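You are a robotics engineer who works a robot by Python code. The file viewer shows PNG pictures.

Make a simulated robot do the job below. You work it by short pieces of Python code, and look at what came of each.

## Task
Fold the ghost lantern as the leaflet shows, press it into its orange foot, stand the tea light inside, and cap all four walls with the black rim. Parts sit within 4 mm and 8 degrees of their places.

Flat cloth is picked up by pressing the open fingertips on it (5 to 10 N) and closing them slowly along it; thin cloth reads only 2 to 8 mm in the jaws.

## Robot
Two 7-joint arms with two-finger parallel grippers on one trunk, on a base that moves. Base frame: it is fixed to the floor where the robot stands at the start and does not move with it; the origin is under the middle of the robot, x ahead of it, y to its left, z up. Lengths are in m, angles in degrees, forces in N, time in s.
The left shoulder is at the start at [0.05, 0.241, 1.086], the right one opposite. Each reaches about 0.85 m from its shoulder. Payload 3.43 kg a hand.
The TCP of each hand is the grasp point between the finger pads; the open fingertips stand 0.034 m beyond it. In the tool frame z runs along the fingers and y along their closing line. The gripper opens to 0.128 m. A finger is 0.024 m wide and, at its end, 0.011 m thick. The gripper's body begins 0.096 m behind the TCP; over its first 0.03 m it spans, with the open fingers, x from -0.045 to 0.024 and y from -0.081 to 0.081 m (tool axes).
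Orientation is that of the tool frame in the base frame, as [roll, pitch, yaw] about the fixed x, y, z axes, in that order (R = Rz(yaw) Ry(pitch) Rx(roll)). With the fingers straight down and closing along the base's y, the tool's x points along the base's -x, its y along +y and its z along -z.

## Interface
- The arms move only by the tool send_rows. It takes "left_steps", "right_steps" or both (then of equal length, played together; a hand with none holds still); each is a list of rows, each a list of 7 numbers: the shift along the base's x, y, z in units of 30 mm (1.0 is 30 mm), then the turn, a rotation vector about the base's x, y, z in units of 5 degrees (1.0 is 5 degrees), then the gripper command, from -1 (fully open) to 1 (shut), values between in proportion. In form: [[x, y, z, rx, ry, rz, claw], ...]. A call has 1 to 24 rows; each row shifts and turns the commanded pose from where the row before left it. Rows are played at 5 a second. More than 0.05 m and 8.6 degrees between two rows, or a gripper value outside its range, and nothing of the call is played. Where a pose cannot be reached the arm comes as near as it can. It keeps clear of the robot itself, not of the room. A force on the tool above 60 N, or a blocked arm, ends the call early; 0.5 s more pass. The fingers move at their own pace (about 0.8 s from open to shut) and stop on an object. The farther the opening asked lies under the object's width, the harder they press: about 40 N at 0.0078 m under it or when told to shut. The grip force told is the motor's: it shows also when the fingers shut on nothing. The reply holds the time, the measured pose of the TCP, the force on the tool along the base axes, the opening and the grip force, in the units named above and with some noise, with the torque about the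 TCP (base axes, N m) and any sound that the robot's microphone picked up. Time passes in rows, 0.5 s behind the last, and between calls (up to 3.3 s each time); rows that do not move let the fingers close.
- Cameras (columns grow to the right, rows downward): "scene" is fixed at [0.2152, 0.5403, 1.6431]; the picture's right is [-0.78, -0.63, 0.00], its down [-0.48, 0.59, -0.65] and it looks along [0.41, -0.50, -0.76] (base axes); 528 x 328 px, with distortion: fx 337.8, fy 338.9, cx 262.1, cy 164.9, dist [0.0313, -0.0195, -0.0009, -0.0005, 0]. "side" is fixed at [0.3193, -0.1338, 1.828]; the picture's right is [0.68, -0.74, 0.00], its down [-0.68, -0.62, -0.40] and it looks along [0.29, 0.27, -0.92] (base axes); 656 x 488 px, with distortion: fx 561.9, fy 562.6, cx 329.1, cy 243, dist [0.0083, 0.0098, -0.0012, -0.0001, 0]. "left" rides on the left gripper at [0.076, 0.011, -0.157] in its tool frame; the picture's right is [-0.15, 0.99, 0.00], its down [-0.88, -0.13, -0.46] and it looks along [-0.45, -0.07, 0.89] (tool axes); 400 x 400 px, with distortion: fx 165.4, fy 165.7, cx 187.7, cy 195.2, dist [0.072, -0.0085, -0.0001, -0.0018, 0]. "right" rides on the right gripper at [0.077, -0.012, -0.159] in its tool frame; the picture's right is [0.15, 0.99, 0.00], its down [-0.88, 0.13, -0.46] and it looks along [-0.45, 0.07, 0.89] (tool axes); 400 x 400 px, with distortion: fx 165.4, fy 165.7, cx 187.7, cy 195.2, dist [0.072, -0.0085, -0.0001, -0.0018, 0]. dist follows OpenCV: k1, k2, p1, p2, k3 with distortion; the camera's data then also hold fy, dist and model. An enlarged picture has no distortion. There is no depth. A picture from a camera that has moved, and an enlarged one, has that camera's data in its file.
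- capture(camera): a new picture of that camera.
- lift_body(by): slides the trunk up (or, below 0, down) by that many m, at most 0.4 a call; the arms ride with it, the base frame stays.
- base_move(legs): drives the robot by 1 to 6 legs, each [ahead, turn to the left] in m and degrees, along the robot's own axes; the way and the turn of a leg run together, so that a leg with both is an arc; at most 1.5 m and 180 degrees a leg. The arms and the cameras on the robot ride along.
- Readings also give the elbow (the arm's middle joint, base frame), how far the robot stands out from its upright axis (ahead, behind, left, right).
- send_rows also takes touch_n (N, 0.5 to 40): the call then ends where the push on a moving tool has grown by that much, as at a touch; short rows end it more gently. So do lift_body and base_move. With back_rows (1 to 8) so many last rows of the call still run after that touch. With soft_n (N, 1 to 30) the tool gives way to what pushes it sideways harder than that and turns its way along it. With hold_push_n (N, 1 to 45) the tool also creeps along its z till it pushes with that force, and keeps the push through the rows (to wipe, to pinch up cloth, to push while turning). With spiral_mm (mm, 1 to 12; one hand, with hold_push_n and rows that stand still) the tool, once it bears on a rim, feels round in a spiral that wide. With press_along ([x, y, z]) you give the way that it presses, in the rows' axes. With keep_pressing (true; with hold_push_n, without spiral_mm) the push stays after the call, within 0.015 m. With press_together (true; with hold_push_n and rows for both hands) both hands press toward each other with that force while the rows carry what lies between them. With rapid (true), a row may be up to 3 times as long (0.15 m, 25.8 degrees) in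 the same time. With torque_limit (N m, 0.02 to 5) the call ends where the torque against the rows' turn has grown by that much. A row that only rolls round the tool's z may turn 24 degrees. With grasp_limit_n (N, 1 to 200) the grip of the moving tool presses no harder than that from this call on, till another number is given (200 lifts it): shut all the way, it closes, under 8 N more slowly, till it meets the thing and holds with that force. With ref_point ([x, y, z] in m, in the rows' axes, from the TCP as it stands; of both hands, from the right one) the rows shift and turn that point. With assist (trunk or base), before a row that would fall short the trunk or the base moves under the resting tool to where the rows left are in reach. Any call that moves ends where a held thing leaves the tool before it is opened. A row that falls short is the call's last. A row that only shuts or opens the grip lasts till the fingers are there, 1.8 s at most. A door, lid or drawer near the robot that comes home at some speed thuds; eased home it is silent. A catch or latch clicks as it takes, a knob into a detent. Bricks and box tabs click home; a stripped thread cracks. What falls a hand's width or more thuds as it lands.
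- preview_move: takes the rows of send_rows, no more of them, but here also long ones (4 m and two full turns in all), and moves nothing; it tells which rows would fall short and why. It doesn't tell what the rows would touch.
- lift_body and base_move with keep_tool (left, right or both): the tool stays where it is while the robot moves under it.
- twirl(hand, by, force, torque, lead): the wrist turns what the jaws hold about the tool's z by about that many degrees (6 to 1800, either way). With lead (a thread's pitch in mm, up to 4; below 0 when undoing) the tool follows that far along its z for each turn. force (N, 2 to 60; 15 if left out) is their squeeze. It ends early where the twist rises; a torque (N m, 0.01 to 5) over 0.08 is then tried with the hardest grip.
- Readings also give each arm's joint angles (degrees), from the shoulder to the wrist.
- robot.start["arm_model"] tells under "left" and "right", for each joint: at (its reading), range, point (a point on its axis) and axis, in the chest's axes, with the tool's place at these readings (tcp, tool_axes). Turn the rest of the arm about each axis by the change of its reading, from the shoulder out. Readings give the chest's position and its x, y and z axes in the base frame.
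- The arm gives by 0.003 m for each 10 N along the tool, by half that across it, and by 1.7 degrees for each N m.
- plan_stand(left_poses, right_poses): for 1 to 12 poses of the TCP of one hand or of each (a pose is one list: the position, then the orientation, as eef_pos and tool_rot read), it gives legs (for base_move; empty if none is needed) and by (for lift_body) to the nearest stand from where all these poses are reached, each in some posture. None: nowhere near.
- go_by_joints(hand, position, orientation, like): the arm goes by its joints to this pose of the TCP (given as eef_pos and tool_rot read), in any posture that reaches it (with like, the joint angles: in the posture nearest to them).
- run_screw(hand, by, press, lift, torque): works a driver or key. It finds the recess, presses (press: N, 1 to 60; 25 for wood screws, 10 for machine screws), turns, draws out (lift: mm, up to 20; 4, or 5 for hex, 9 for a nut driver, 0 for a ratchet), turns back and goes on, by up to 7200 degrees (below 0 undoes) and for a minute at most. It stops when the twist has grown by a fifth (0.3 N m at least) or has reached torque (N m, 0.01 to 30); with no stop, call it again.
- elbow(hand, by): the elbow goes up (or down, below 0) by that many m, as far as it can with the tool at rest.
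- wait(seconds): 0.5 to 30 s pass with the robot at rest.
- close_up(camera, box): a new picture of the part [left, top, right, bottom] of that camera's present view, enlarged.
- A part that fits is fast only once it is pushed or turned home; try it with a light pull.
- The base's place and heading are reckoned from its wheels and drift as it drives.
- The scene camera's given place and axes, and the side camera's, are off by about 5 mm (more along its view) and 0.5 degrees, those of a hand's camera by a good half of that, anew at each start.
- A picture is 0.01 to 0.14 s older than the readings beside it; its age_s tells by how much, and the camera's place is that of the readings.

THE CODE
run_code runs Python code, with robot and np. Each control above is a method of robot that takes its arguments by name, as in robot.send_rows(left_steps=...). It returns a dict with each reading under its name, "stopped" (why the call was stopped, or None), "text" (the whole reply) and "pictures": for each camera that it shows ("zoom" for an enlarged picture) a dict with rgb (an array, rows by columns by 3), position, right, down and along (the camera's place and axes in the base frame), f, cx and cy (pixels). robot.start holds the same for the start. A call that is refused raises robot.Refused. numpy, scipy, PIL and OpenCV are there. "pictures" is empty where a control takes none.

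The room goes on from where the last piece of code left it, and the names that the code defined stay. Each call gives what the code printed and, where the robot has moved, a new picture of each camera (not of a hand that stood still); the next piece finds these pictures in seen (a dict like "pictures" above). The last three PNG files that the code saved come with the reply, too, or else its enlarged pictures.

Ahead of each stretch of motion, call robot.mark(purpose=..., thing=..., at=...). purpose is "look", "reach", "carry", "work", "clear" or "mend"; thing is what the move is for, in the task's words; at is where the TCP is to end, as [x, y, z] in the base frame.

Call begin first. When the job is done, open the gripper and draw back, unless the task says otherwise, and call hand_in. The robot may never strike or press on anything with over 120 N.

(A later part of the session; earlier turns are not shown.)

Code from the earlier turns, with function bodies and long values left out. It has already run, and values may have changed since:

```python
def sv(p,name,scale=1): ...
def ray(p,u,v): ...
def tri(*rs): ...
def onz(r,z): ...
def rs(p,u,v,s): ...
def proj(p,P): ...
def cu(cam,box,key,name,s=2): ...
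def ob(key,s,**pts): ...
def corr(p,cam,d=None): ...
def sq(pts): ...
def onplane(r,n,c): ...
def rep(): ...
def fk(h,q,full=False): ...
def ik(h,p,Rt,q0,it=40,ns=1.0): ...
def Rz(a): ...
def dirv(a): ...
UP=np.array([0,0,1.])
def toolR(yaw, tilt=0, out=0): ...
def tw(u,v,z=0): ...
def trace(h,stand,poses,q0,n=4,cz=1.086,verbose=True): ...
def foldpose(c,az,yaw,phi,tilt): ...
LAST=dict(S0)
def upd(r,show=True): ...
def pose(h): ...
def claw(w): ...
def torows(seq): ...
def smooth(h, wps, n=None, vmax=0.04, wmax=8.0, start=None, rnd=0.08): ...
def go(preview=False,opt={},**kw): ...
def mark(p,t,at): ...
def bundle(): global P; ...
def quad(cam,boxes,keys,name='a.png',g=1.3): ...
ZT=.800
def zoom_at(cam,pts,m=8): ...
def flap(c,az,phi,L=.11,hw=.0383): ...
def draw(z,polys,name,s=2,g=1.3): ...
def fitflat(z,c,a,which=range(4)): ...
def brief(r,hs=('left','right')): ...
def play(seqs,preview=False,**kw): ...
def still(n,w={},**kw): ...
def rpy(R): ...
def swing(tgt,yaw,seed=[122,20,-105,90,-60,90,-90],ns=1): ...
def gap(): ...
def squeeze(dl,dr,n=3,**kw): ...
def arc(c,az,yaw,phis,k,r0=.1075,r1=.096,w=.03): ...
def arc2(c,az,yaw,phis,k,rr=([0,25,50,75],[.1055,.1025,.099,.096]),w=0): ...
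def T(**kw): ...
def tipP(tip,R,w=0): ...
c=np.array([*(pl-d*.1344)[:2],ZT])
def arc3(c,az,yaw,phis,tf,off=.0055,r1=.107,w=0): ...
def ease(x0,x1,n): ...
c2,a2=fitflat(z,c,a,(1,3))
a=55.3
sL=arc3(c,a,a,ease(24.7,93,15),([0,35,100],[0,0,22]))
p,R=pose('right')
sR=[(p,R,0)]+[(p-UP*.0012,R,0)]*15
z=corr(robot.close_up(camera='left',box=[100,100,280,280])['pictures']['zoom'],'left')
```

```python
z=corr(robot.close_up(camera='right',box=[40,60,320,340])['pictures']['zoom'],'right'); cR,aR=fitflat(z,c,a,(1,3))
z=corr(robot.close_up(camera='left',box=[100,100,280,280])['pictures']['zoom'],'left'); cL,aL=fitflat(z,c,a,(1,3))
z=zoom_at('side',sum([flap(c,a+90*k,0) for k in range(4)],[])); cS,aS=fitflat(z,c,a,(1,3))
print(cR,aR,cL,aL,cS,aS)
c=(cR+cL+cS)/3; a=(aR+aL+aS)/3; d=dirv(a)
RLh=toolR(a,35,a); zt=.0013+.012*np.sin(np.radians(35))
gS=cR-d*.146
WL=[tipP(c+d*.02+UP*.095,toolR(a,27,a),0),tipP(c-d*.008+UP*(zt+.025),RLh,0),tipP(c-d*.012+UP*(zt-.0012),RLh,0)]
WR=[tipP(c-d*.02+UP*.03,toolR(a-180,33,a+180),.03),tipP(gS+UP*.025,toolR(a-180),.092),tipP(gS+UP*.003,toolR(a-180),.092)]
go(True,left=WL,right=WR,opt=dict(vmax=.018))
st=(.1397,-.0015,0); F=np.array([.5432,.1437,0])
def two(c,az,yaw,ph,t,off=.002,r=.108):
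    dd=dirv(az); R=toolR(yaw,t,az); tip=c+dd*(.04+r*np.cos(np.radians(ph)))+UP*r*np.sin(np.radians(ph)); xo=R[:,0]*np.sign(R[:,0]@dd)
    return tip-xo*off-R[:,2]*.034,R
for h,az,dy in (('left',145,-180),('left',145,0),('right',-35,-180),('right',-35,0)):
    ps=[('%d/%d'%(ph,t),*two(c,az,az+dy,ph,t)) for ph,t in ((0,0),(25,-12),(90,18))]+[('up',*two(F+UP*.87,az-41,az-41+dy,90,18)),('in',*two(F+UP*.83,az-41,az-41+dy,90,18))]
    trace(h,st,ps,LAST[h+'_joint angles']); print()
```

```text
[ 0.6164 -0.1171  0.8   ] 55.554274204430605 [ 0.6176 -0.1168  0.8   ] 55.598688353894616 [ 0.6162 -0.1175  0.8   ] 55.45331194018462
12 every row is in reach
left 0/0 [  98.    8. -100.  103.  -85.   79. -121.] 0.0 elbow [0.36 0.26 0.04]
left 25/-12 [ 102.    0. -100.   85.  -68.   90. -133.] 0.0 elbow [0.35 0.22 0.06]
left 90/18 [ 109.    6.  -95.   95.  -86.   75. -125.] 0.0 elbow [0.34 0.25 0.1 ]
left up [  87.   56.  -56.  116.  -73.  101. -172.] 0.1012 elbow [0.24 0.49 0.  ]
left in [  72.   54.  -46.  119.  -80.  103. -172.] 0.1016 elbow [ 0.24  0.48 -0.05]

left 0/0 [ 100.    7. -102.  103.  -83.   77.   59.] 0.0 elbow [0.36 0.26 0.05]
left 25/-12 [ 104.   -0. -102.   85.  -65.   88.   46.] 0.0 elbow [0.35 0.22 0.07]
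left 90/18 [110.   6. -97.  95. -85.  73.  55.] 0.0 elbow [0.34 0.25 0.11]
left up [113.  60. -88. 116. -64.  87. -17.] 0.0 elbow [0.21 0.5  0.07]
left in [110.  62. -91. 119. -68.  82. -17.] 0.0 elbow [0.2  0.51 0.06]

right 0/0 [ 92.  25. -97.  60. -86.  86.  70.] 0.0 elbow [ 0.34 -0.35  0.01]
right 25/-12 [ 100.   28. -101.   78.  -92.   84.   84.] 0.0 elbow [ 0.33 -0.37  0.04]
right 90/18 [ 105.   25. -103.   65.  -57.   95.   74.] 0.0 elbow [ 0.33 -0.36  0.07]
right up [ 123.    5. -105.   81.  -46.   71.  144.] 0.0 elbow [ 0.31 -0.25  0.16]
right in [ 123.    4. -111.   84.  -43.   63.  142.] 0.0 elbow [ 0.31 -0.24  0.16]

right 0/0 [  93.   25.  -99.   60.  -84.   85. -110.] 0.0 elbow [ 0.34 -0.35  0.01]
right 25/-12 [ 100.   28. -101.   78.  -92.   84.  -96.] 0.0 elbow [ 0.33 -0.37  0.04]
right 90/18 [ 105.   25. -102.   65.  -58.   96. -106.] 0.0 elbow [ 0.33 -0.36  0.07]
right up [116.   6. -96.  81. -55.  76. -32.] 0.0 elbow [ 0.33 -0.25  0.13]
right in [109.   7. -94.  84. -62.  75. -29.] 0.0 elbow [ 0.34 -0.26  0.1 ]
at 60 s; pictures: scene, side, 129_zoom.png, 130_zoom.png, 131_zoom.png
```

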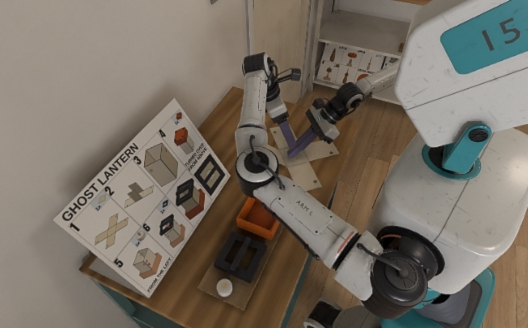

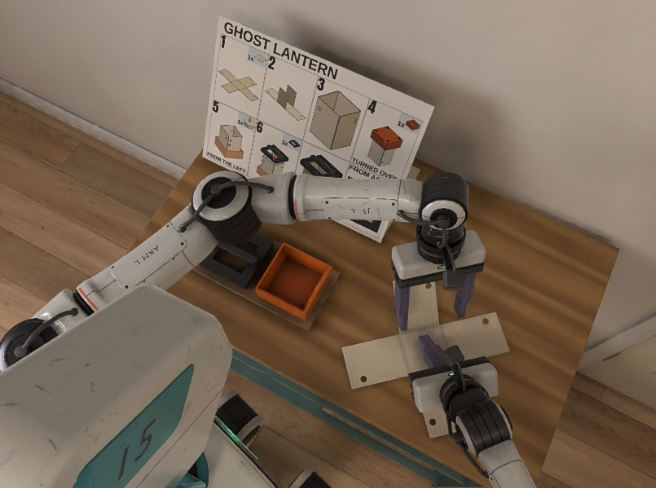

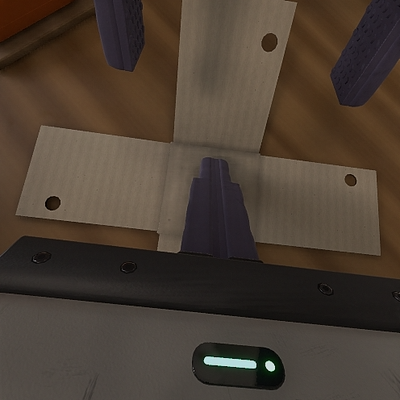

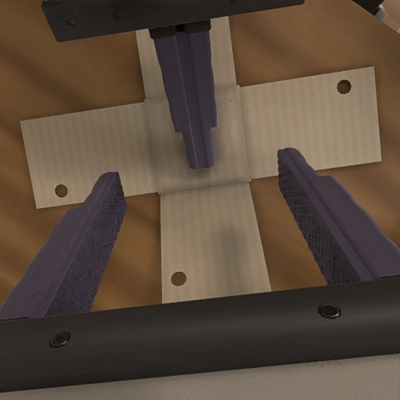

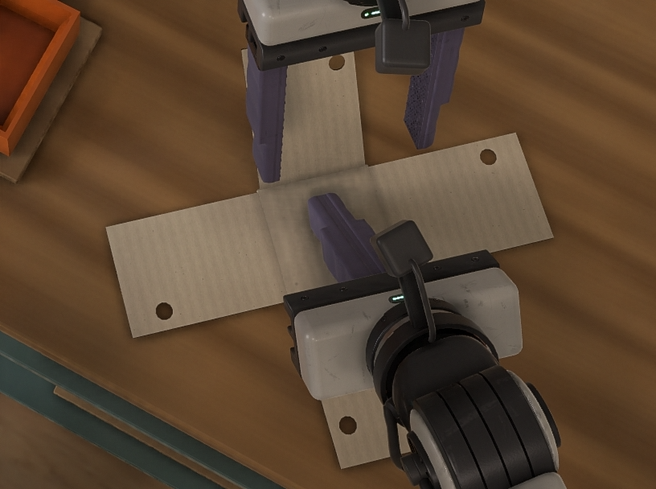

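```python
mark('reach','ghost lantern',gS+UP*.034)
go(left=WL,right=WR,opt=dict(vmax=.018),grasp_limit_n=200)
still(3,{'right':.092},hold_push_n=3)
r=still(6,{'right':0},hold_push_n=3,grasp_limit_n=9); brief(r,['left']); print(WL[-1][0])
quad(['left','right'],[[120,110,270,260],[140,125,250,235]],['x','y'])
```

```text
left ef_pos=[0.6235, -0.1097, 0.8368] ol_rot=[-180.0, -34.7, -124.9] _force=[-0.8, 3.9, 9.5] torque=[0.04, 0.13, -0.03] pening=0.0004 _force=29.6 angles=[78.8, -0.4, -79.5, 50.8, -71.6, 82.2, -76.8]
right ef_pos=[0.5328, -0.2367, 0.837] ol_rot=[179.5, 0.4, 55.4] _force=[-0.1, -0.7, -0.1] torque=[0.02, -0.03, 0.02] pening=0.0914 _force=0.1 angles=[105.7, 54.5, -111.7, 118.9, -86.6, 78.4, 6.9]
t 62.7 chest [0.1396, -0.002, 1.0861] stopped: None []
right ef_pos=[0.535, -0.2362, 0.8338] ol_rot=[179.6, 0.3, 55.3] _force=[0.5, -0.9, 3.7] torque=[0.1, 0.13, 0.03] pening=0.0913 _force=0.0 angles=[105.5, 54.5, -111.7, 118.7, -86.6, 78.2, 6.6]
t 63.5 chest [0.1396, -0.002, 1.086] stopped: None ['left_mean force: [-1.69, 2.56, 8.22]', 'right_mean force: [0.63, -0.66, 2.03]']
right ef_pos=[0.5346, -0.2366, 0.8334] ol_rot=[179.9, 0.0, 55.4] _force=[1.7, -1.9, 2.6] torque=[0.19, 0.16, -0.07] pening=0.0762 _force=10.4 angles=[105.4, 54.8, -111.6, 118.7, -86.5, 78.1, 6.4]
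t 66.1 chest [0.1398, -0.0021, 1.0859] stopped: None ['left_mean force: [-1.32, 2.58, 7.24]', 'right_mean force: [1.79, -1.56, 2.93]']
left ef_pos=[0.6236, -0.1101, 0.8368] ol_rot=[-180.0, -34.7, -124.9] _force=[-1.3, 2.4, 7.8] torque=[0.03, 0.06, -0.05] pening=0.0004 _force=30.0 angles=[78.9, -0.5, -79.5, 50.7, -71.6, 82.2, -76.8]
t 66.1 chest [0.1398, -0.0021, 1.0859] stopped: None ['left_mean force: [-1.32, 2.58, 7.24]', 'right_mean force: [1.79, -1.56, 2.93]']
[ 0.621  -0.1109  0.8348]
at 66 s; pictures: scene, right, left, side, a.png
```

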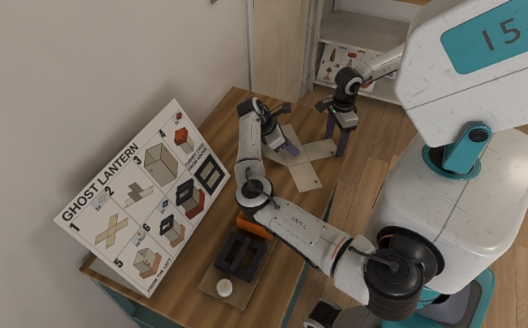

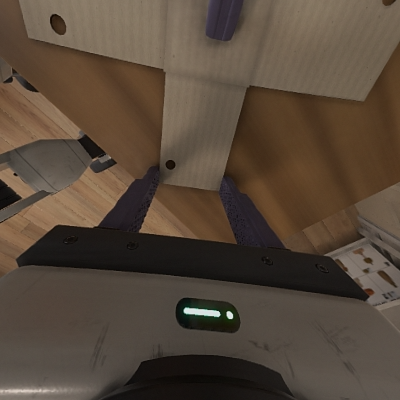

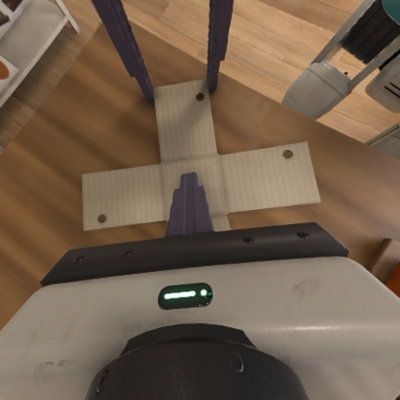

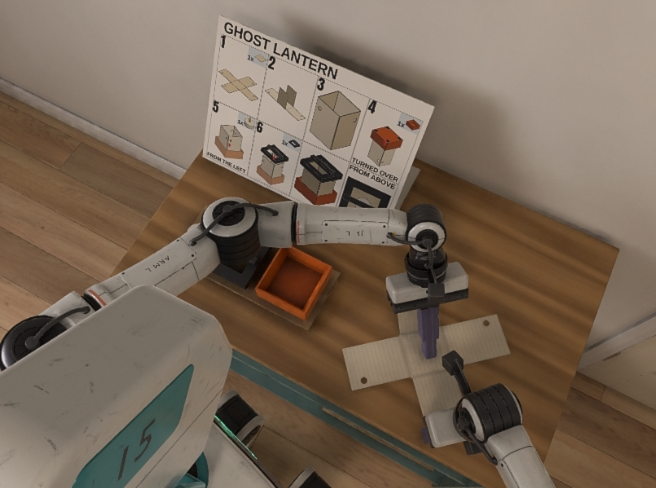

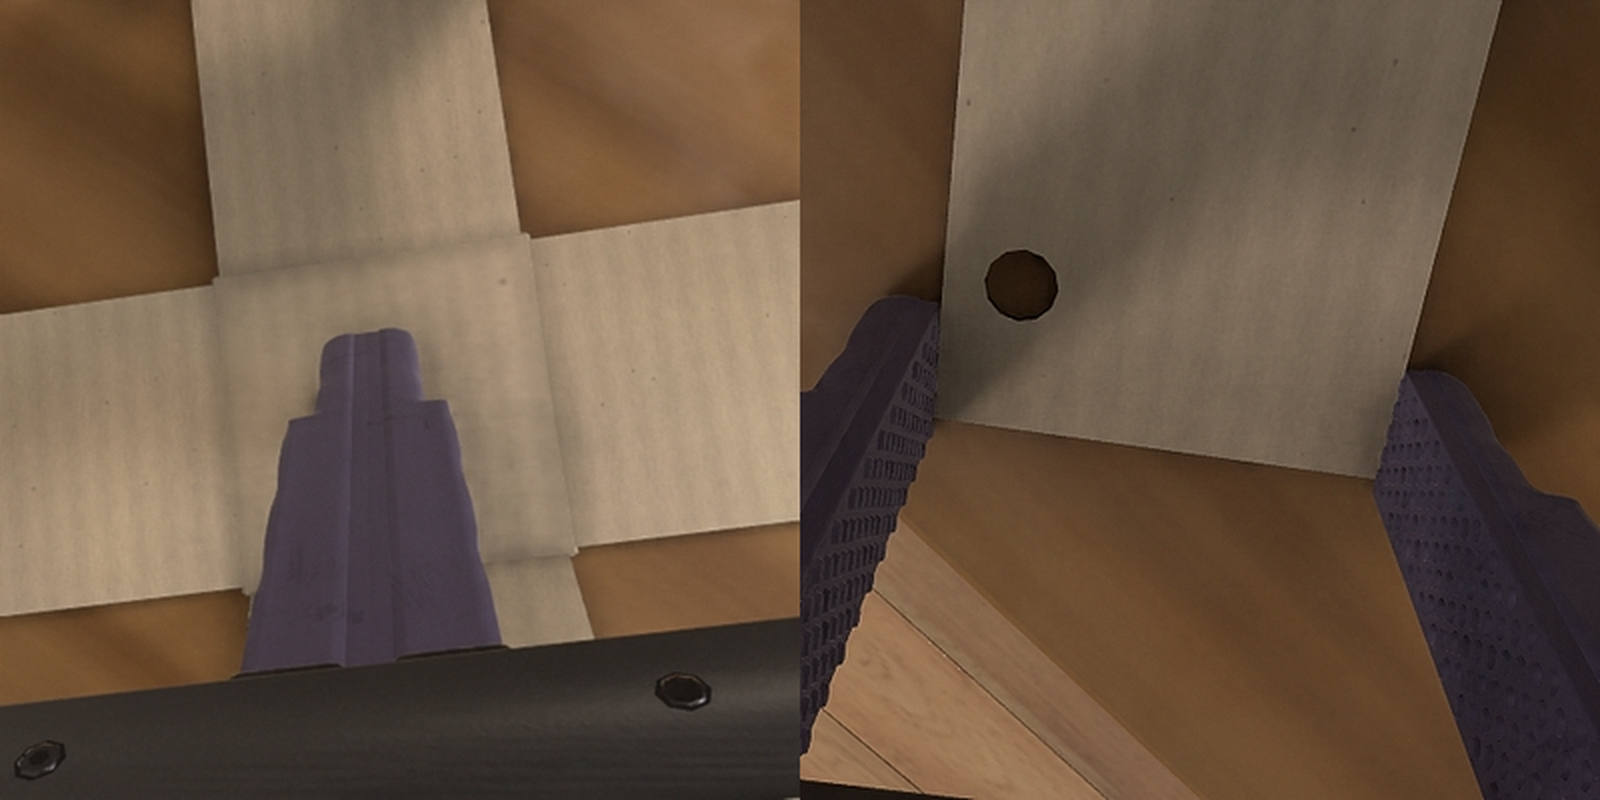

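```python
sR=arc3(c,a+180,a-180,ease(0,95,20),([0,20,95],[0,0,28]),off=.0085,r1=.1093)
play({'right':sR},True)
mark('work','ghost lantern',sR[-1][0])
r=play({'right':sR}); print(sR[-1][0])
quad(['left','right'],[[100,20,290,210],[140,125,250,235]],['x','y'])
```

```text
20 every row is in reach
right ef_pos=[0.5917, -0.1521, 0.9403] ol_rot=[179.5, -27.3, 55.4] _force=[0.1, -1.3, -2.3] torque=[-0.05, 0.01, -0.04] pening=0.0762 _force=10.8 angles=[109.0, 57.1, -99.7, 118.6, -81.2, 63.6, 6.1]
t 70.4 chest [0.139, -0.0017, 1.0863] stopped: None []
[ 0.5947 -0.1492  0.9429]
at 70 s; pictures: scene, right, side, a.png
```

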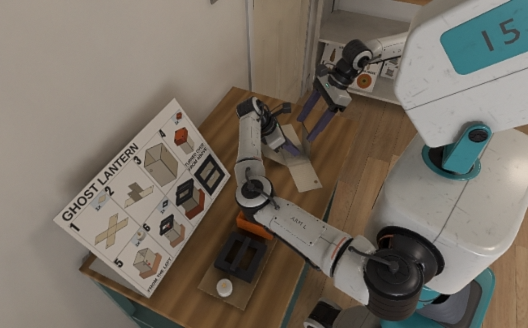

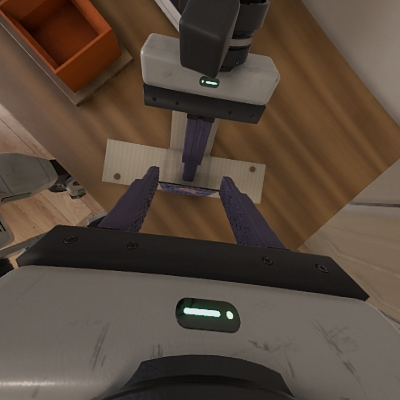

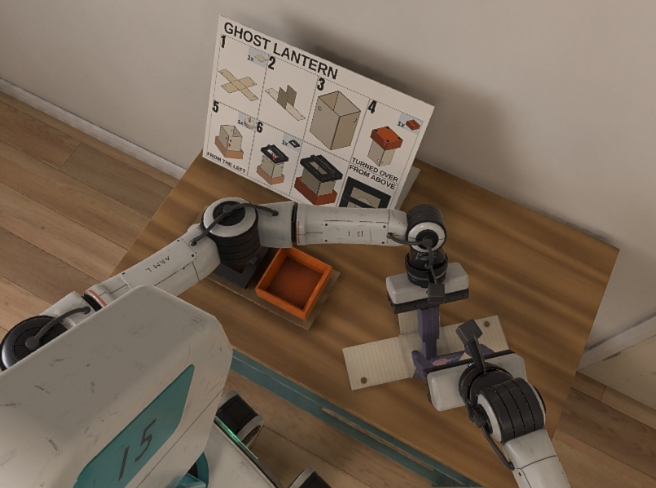

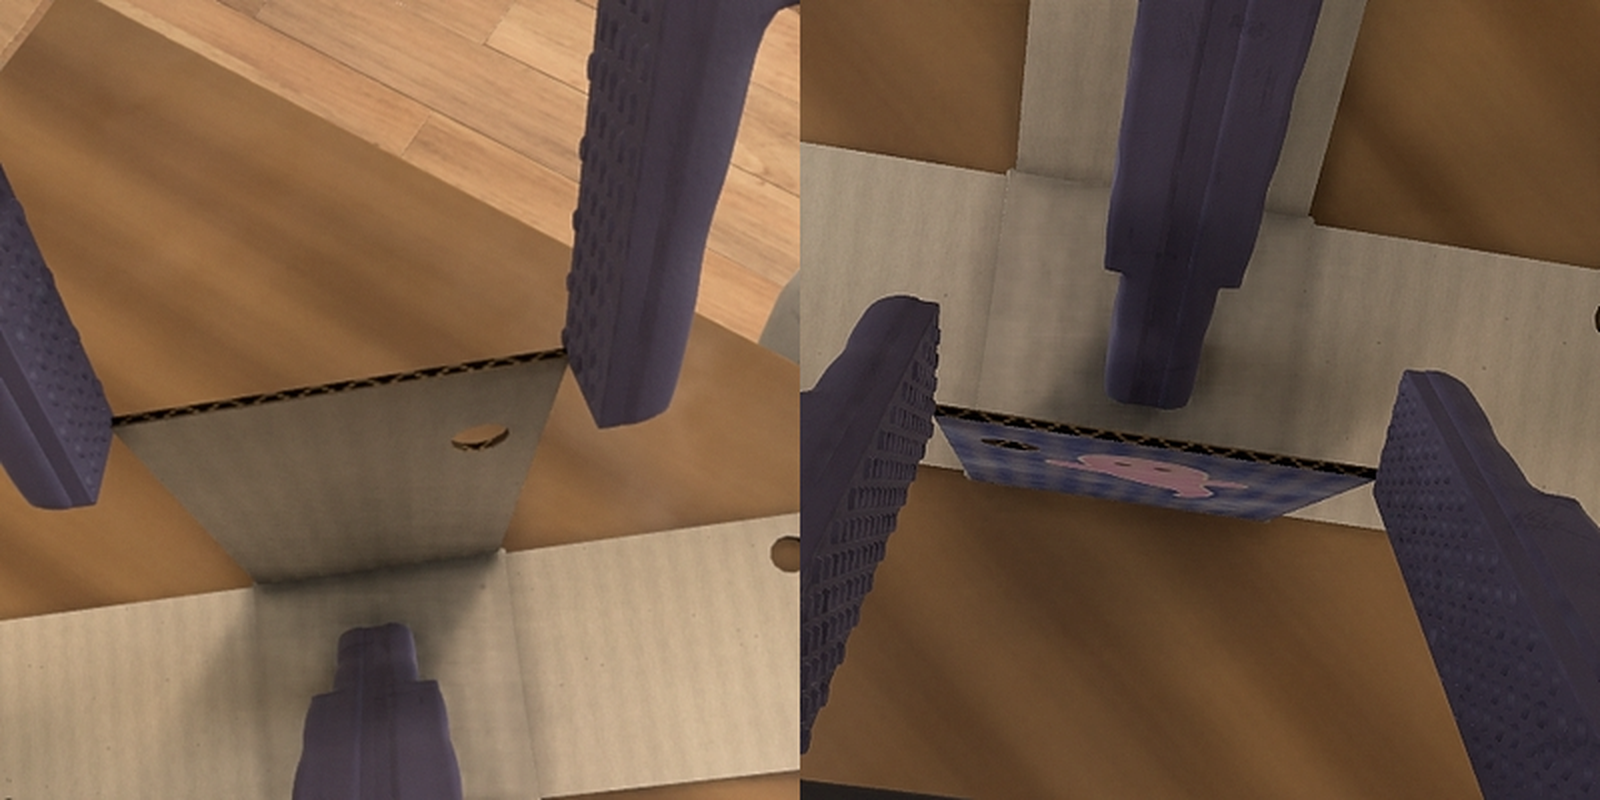

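```python
aW=a+90; aE=a-90
def pv(L,Rr):
    sL=[(*pose('left'),0)]+[(*x[:2],0) for x in L]; sR=[(*pose('right'),0)]+[(*x[:2],0) for x in Rr]
    print(robot.preview_move(left_steps=torows(sL),right_steps=torows(sR))['text'])
TL=[tipP(c+UP*.05+dirv(a+45)*.03,toolR(a+35,25,a+45)),tipP(c+dirv(aW)*.148+UP*.04,toolR(aW))]
TR=[tipP(c+UP*.12+dirv(a+225)*.11,toolR(a-180-45,12,a+225)),tipP(c+dirv(aE)*.148+UP*.04,toolR(aE-180))]
for tl,tr in ((10,10),(12,12),(14,14),(16,16),(20,20)):
    L=TL+[two(c,aW,aW,ph,-min(ph,tl)) for ph in (0,10,15,20,25,30)]
    Rr=TR+[two(c,aE,aE-180,ph,-min(ph,tr)) for ph in (0,10,15,20,25,30)]
    print(tl,tr); pv(L,Rr)
cu('scene',[225,45,385,165],'x','a.png',2.5)
```

```text
10 10
every row is in reach
12 12
every row is in reach
14 14
every row is in reach
16 16
every row is in reach
20 20
every row is in reach
at 70 s; pictures: scene, side, a.png
```

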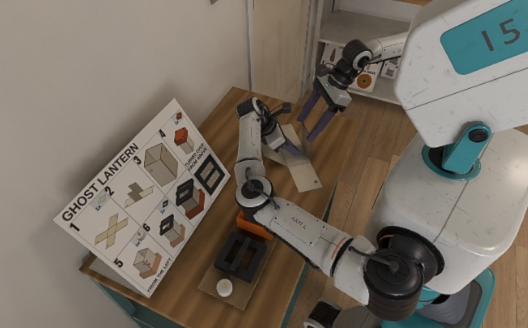

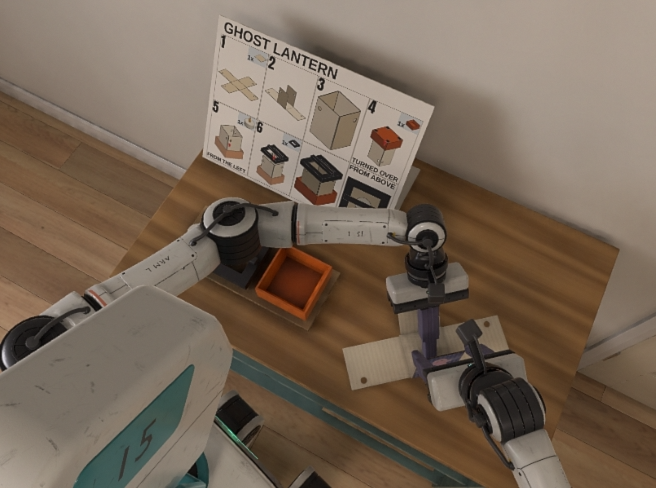

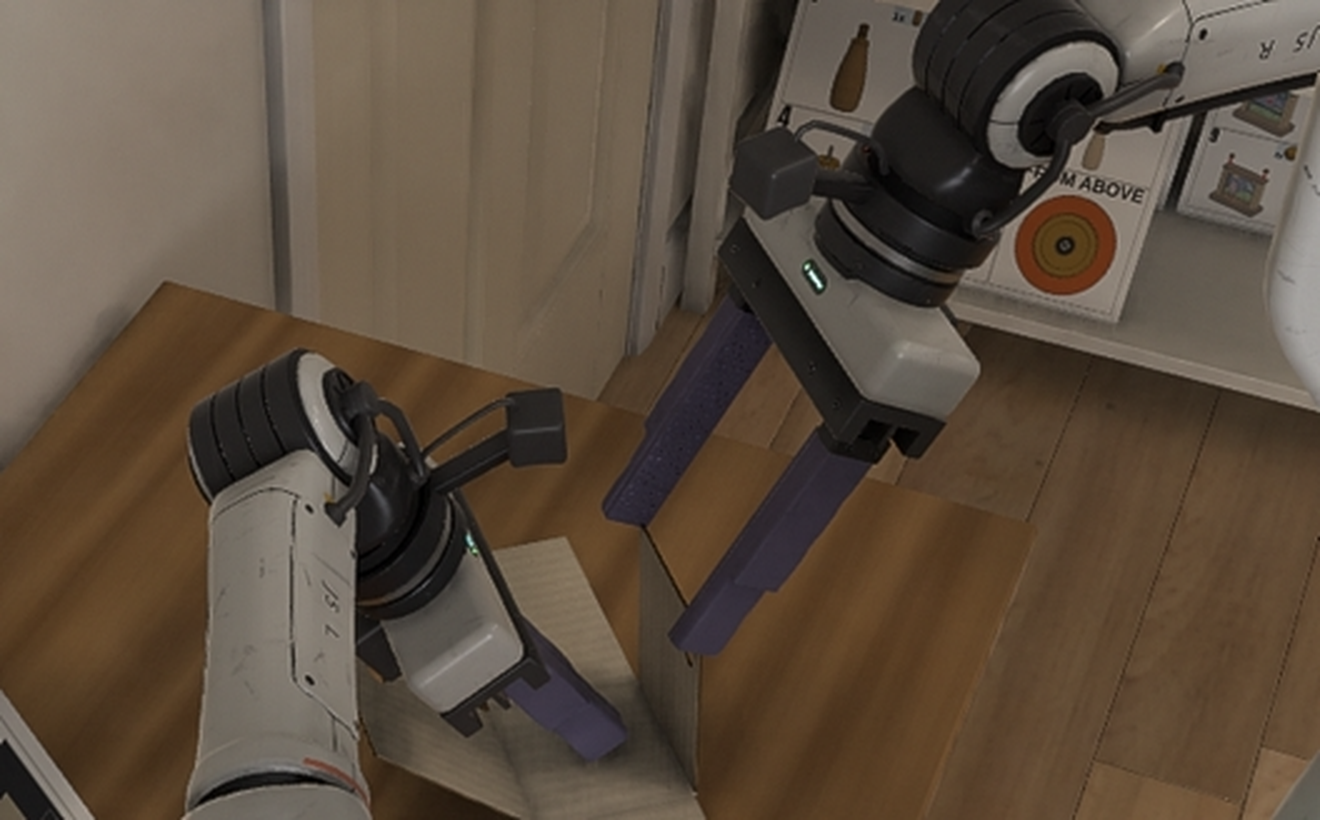

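```python
from scipy.spatial import cKDTree
def boxp(x,y,z,s=.008):
    g=[np.linspace(u,v,max(2,int(abs(v-u)/s)+2)) for u,v in(x,y,z)]; return np.array(np.meshgrid(*g)).reshape(3,-1).T
def cyl(r,z0,z1): return np.array([[r*np.cos(t),r*np.sin(t),z] for t in np.linspace(0,6.28,30) for z in np.arange(z0,z1,.008)])
def handpts(h,w):
    cy=.012 if h=='left' else -.013
    return np.vstack([boxp((-.045,.026),(-.064,.064),(-.15,-.096)),cyl(.04,-.2,-.15),cyl(.053,-.275,-.2),boxp((.03,.102),(cy-.019,cy+.019),(-.192,-.148)),boxp((-.015,.015),(w/2,w/2+.017),(-.11,.034)),boxp((-.015,.015),(-w/2-.017,-w/2),(-.11,.034))])
def clear(sL,sR,w=None):
    return np.array([cKDTree(handpts('left',w or A[2])@A[1].T+A[0]).query(handpts('right',w or B[2])@B[1].T+B[0])[0].min() for A,B in zip(sL,sR)]).round(3)
mark('clear','ghost lantern',pose('right')[0])
still(1,{'right':.092},grasp_limit_n=200)
z=corr(robot.close_up(camera='left',box=[70,80,330,340])['pictures']['zoom'],'left'); cL,aL=fitflat(z,c,a,(1,3))
z=zoom_at('side',sum([flap(c,a+90*k,0) for k in range(4)],[])); cS,aS=fitflat(z,c,a,(1,3)); print(cL,aL,cS,aS)
draw(z,[flap(cS+UP*.0013,aS+90*k,[42,0,42,0][k]) for k in range(4)],'a.png')
c=(cL+cS)/2; a=(aL+aS)/2; aW=a+90; aE=a-90
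gW=c+dirv(aW)*.148; gE=c+dirv(aE)*.148
WL=[tipP(c+UP*.045+dirv(aW)*.015,toolR(a+12,29,a+15),0),tipP(gW+UP*.035-dirv(aW)*.005,toolR(aW-3),.092),tipP(gW+UP*.004,toolR(aW),.092)]
WR=[tipP(c+UP*.115+dirv(a+240)*.11,toolR(a-180-42,14,a+200),.092),tipP(gE+UP*.04,toolR(aE-180+3),.092),tipP(gE+UP*.003,toolR(aE-180),.092)]
sL=smooth('left',WL,n=18,vmax=.022); sR=smooth('right',WR,n=18,vmax=.022)
print(clear(sL,sR)); print([np.linalg.norm(np.array(torows(s))[:,3:6],axis=1).max()*5 for s in(sL,sR)]); play({'left':sL,'right':sR},True)
```

```text
right ef_pos=[0.592, -0.1517, 0.9426] ol_rot=[179.8, -28.0, 55.3] _force=[-0.6, 0.6, 0.2] torque=[0.01, 0.0, 0.02] pening=0.0924 _force=0.0 angles=[108.8, 57.6, -99.5, 118.8, -81.0, 63.0, 5.8]
t 71.1 chest [0.1388, -0.0017, 1.0864] stopped: None ['left_mean force: [-0.84, 1.16, 7.19]', 'right_mean force: [0.15, -0.58, -0.58]']
[ 0.615  -0.1199  0.8   ] 54.523924331750685 [ 0.614  -0.1209  0.8   ] 54.63232734724094
[0.057 0.054 0.042 0.03  0.03  0.038 0.052 0.065 0.073 0.068 0.069 0.077
 0.091 0.109 0.127 0.134 0.138 0.141 0.142]
[np.float64(6.710851239640502), np.float64(6.677624478554649)]
18 every row is in reach
at 71 s; pictures: scene, right, side, a.png
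```

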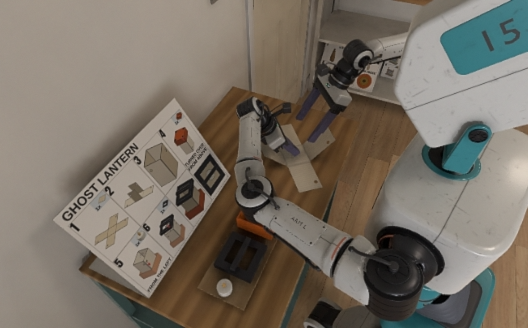

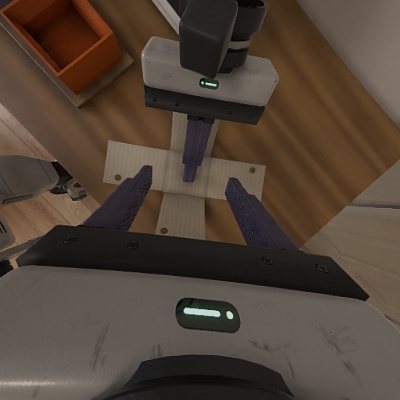

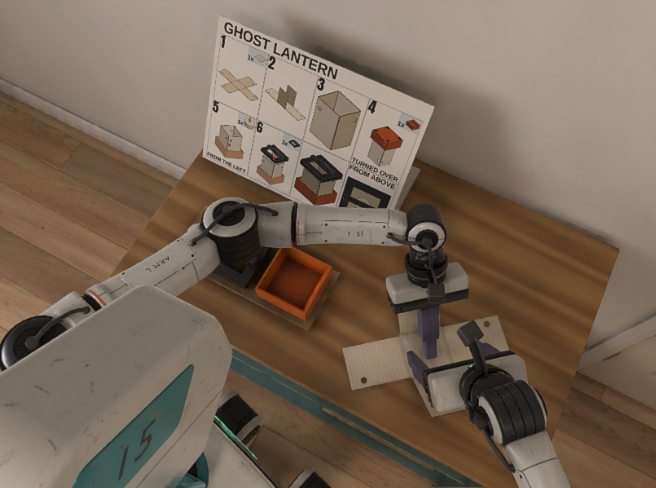

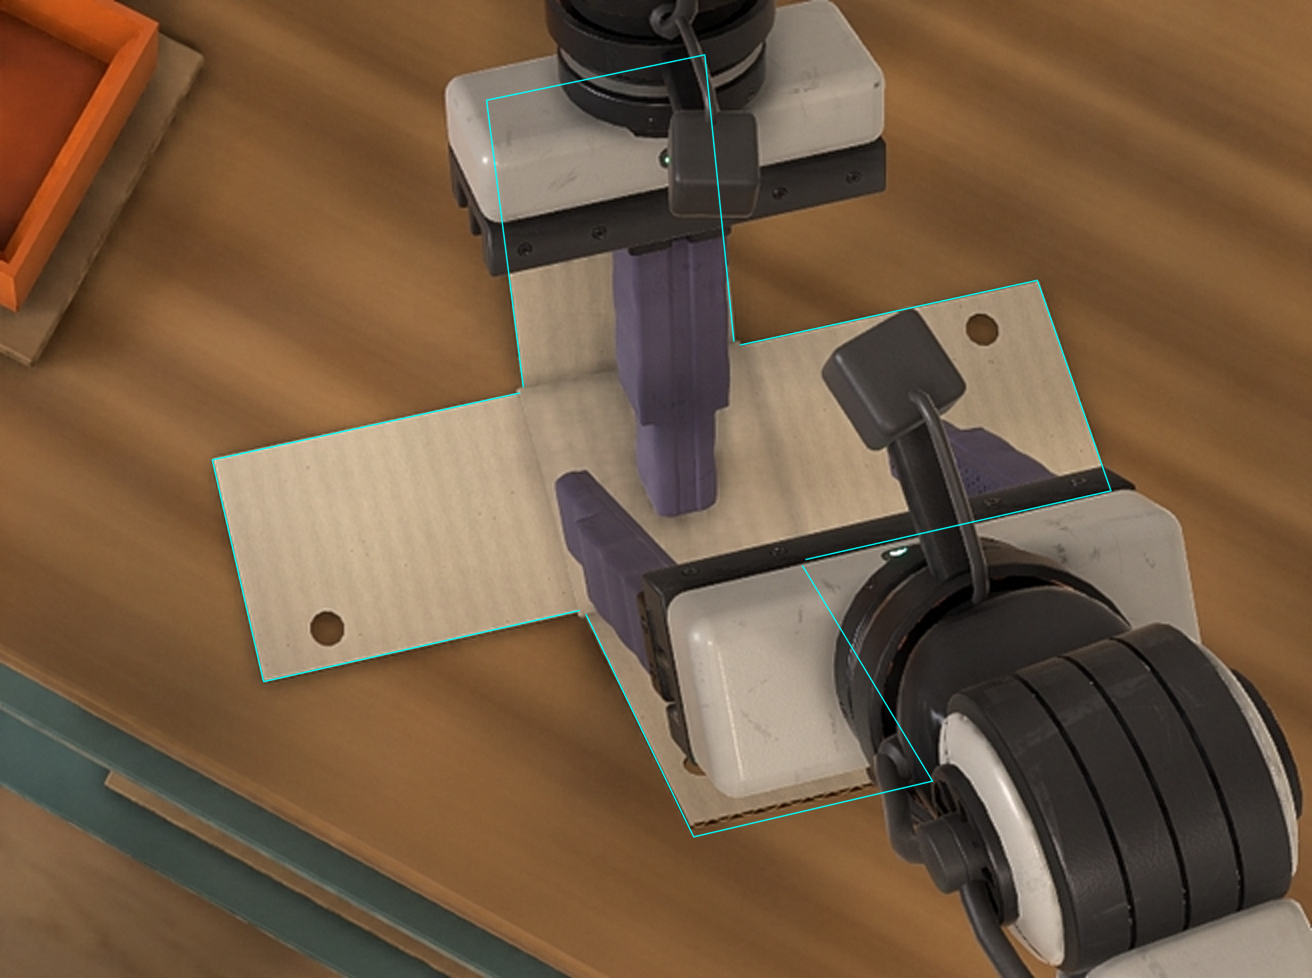

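```python
off=np.array([.0015,.001,.0015])
sL=smooth('left',[(p+off,R,w) for p,R,w in WL],n=16,vmax=.022); sL=[sL[0]]*2+sL
print(clear(sL,sR).min())
mark('reach','ghost lantern',gW+UP*.034)
play({'left':sL,'right':sR},grasp_limit_n=200); print(gW,gE)
zl=corr(robot.close_up(camera='left',box=[100,60,280,240])['pictures']['zoom'],'left'); cL,aL=fitflat(zl,c,a,(1,))
zr=corr(robot.close_up(camera='right',box=[130,130,260,260])['pictures']['zoom'],'right')
print(cL,aL); draw(zl,[flap(c+UP*.0013,aW,0)],'a.png'); draw(zr,[flap(c+UP*.0013,aE,0)],'b.png')
```

```text
0.035
left ef_pos=[0.4966, -0.0336, 0.8368] ol_rot=[-179.8, 0.1, -35.2] _force=[0.8, 0.0, 0.1] torque=[0.0, 0.0, 0.01] pening=0.092 _force=0.1 angles=[94.6, 8.2, -97.1, 103.1, -87.0, 83.0, 59.3]
right ef_pos=[0.7356, -0.2079, 0.8362] ol_rot=[179.9, 0.5, -35.2] _force=[0.1, -0.4, 0.4] torque=[-0.01, -0.03, -0.02] pening=0.0924 _force=0.0 angles=[99.8, 23.6, -113.6, 59.9, -71.7, 78.2, 67.6]
t 75.1 chest [0.1406, -0.0007, 1.0871] stopped: None []
[ 0.4939 -0.0346  0.8   ] [ 0.7351 -0.2062  0.8   ]
[0.12   0.2377 0.8   ] 65.60082596378355
at 75 s; pictures: scene, right, left, side, a.png, b.png
```

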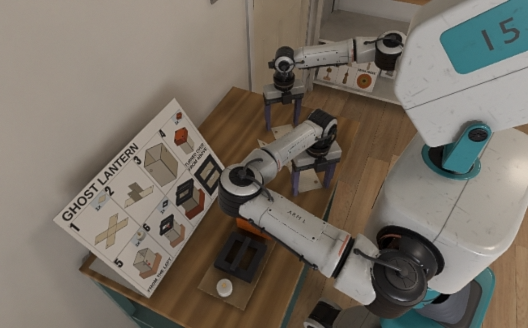

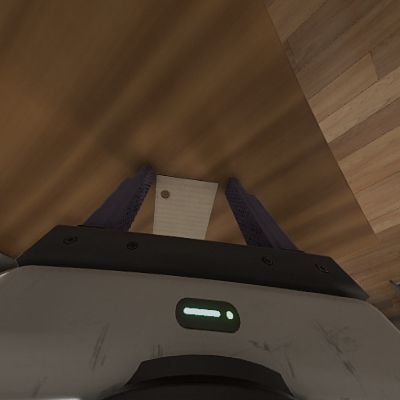

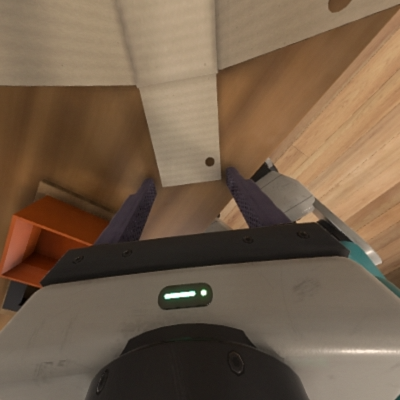

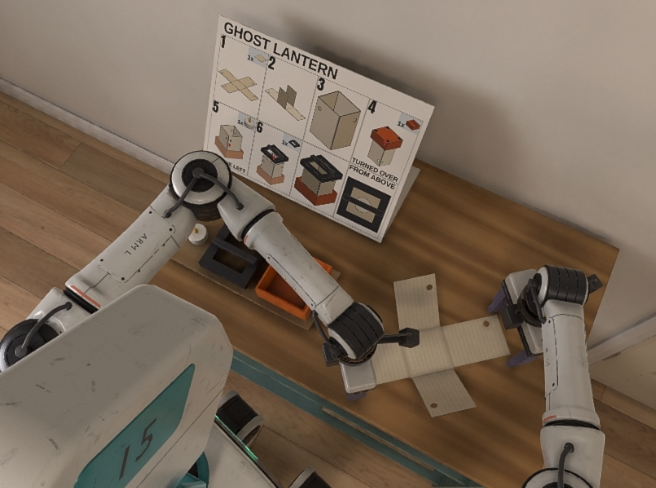

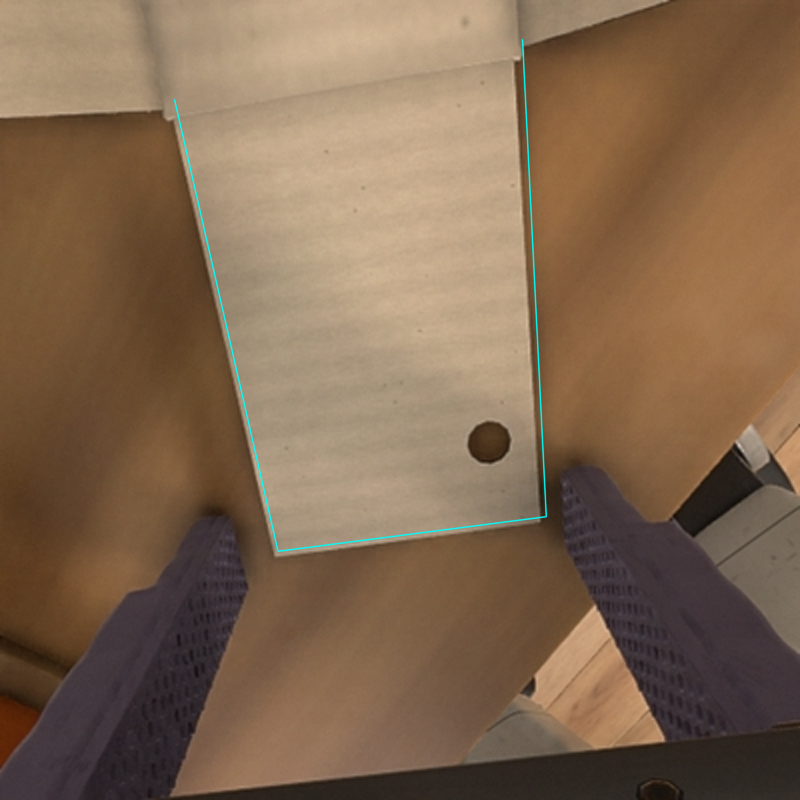

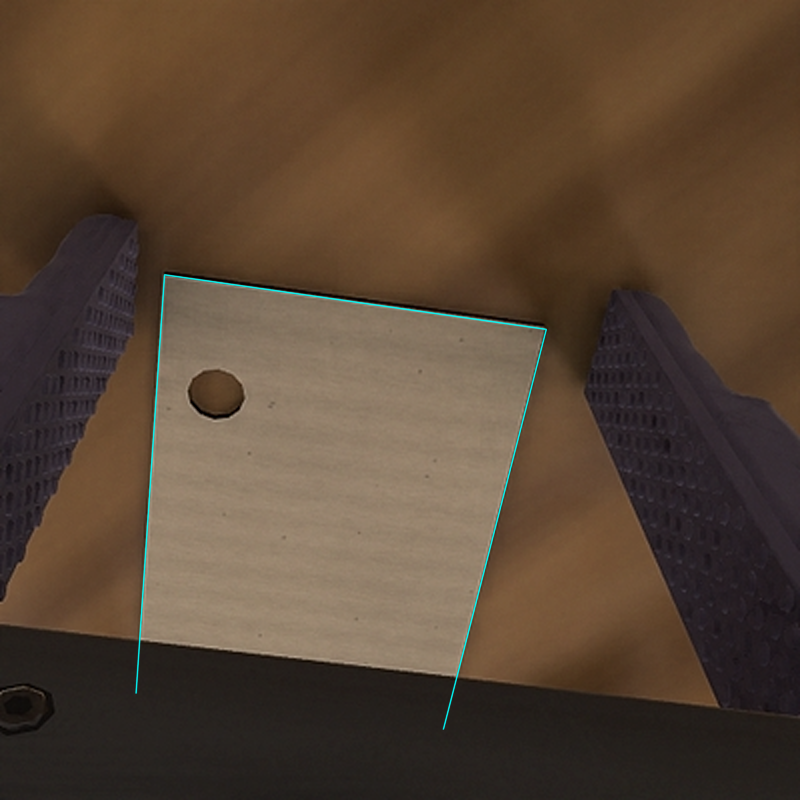

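```python
dW=dirv(aW)
row=[*map(float,dW*.002/.03),0,0,0,claw(.092)]; z0=[0]*6+[claw(.092)]
r=upd(robot.send_rows(left_steps=[row,z0,z0,z0],right_steps=[row,z0,z0,z0],hold_push_n=3),False)
still(6,{'left':0,'right':0},hold_push_n=3,grasp_limit_n=9)
quad(['left','right'],[[135,125,245,235],[140,125,250,235]],['x','y'])
print([(pose(h)[0]-c)@dW for h in('left','right')])
phis=np.array([0,2,5,9,13,16.5,20,24,28,32,36])
TF=([0,13,24,35,48,65,92],[0,-13,-13,-8,0,8,17])
def symseq(h,phis,off,cc=None):
    az,yaw=(aW,aW) if h=='left' else (aE,aE-180); cc=c if cc is None else cc
    return [(*two(cc+UP*(.001 if ph>0 else 0),az,yaw,ph,np.interp(ph,*TF),off,np.interp(ph,[0,9,18],[.11,.11,.108])),0) for ph in phis]
print(clear(symseq('left',phis,.003),symseq('right',phis,.003),.077))
ph2=ease(36,90,12); print(clear(symseq('left',ph2,.003),symseq('right',ph2,.003),.077))
```

```text
left ef_pos=[0.4941, -0.032, 0.8332] ol_rot=[179.9, -0.1, -35.1] _force=[1.4, 0.5, 2.5] torque=[0.05, 0.01, 0.03] pening=0.0766 _force=10.9 angles=[94.3, 8.6, -97.2, 103.7, -87.4, 82.6, 59.6]
right ef_pos=[0.7338, -0.2045, 0.8334] ol_rot=[-179.9, 0.1, -35.2] _force=[-0.5, -1.1, 2.3] torque=[0.08, -0.12, 0.0] pening=0.0764 _force=9.2 angles=[99.8, 23.9, -113.7, 60.9, -72.0, 77.7, 68.3]
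t 79.1 chest [0.1402, -0.0006, 1.0871] stopped: None ['left_mean force: [0.57, -0.31, 2.63]', 'right_mean force: [0.22, -0.23, 3.19]']
[np.float64(0.1493726786830779), np.float64(-0.14594010500158242)]
[0.14  0.124 0.1   0.069 0.039 0.035 0.031 0.027 0.031 0.035 0.04 ]
[0.04  0.044 0.051 0.062 0.068 0.072 0.071 0.067 0.06  0.053 0.046 0.041
 0.039]
at 79 s; pictures: scene, right, left, side, a.png
```

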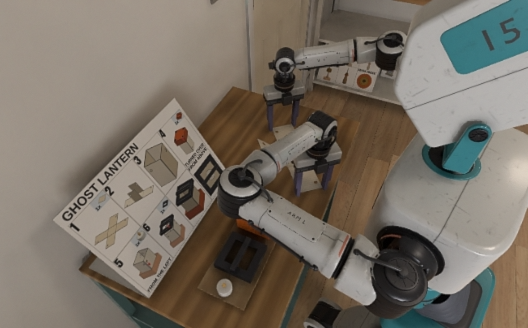

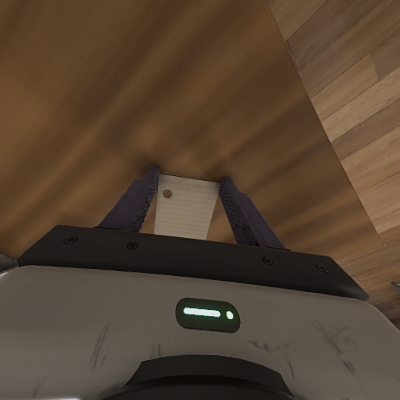

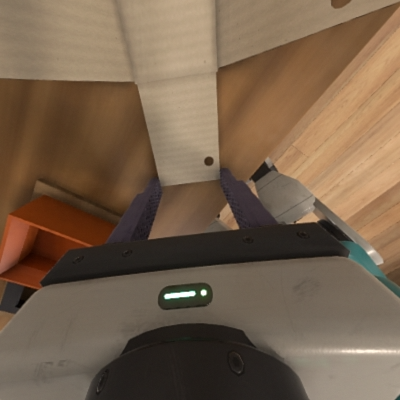

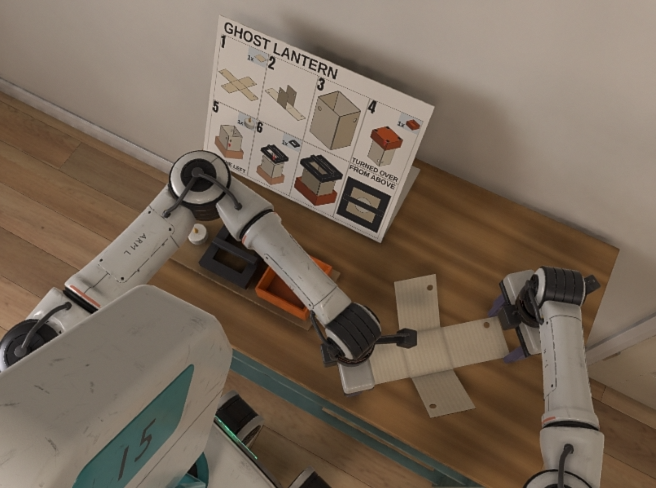

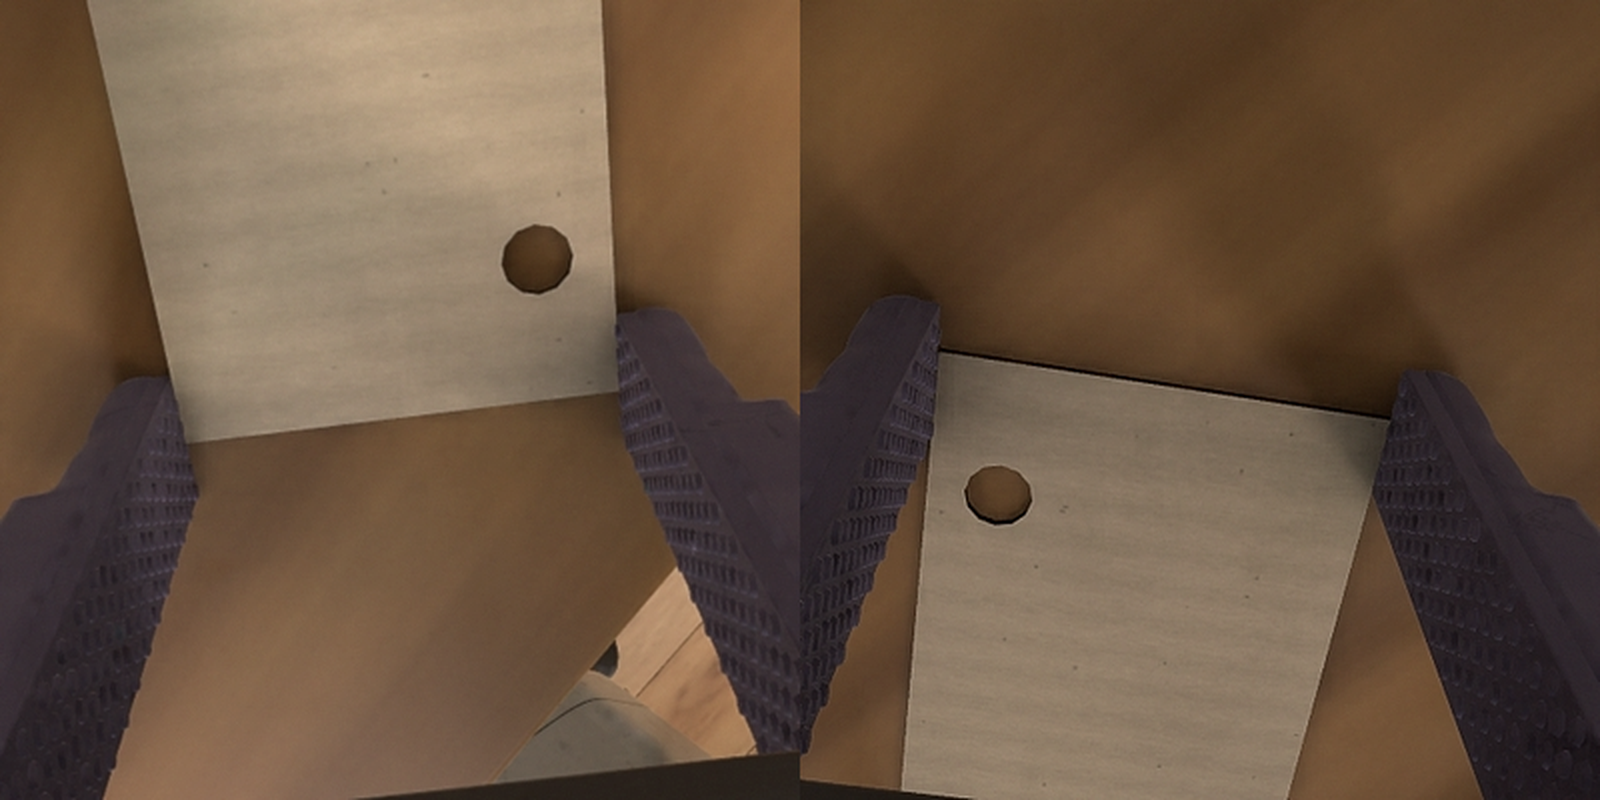

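```python
c=(pose('left')[0]+pose('right')[0])/2-dW*.0005; c[2]=ZT
SL=symseq('left',phis,.002); SR=symseq('right',phis,.003)
mark('work','ghost lantern',symseq('left',[90],.002)[0][0])
play({'left':SL[:5],'right':SR[:5]}); print(SL[4][0],SR[4][0])
zl=corr(robot.close_up(camera='left',box=[90,30,290,230])['pictures']['zoom'],'left'); draw(zl,[flap(c+UP*.0013,aW,13)],'a.png')
```

```text
left ef_pos=[0.5026, -0.0394, 0.8553] ol_rot=[-179.9, 13.4, -35.6] _force=[-3.7, 2.0, -0.5] torque=[0.07, 0.09, -0.08] pening=0.0766 _force=10.9 angles=[94.5, 0.9, -95.3, 85.8, -75.1, 94.1, 48.8]
right ef_pos=[0.7244, -0.2021, 0.8572] ol_rot=[179.9, -13.2, -35.2] _force=[2.2, -1.6, 0.7] torque=[-0.03, -0.13, -0.15] pening=0.0765 _force=10.4 angles=[107.6, 26.3, -118.3, 78.7, -83.7, 72.5, 84.9]
t 80.3 chest [0.1404, -0.0007, 1.0871] stopped: None []
[ 0.5029 -0.0393  0.8582] [ 0.725  -0.1972  0.858 ]
at 80 s; pictures: scene, right, left, side, a.png
```

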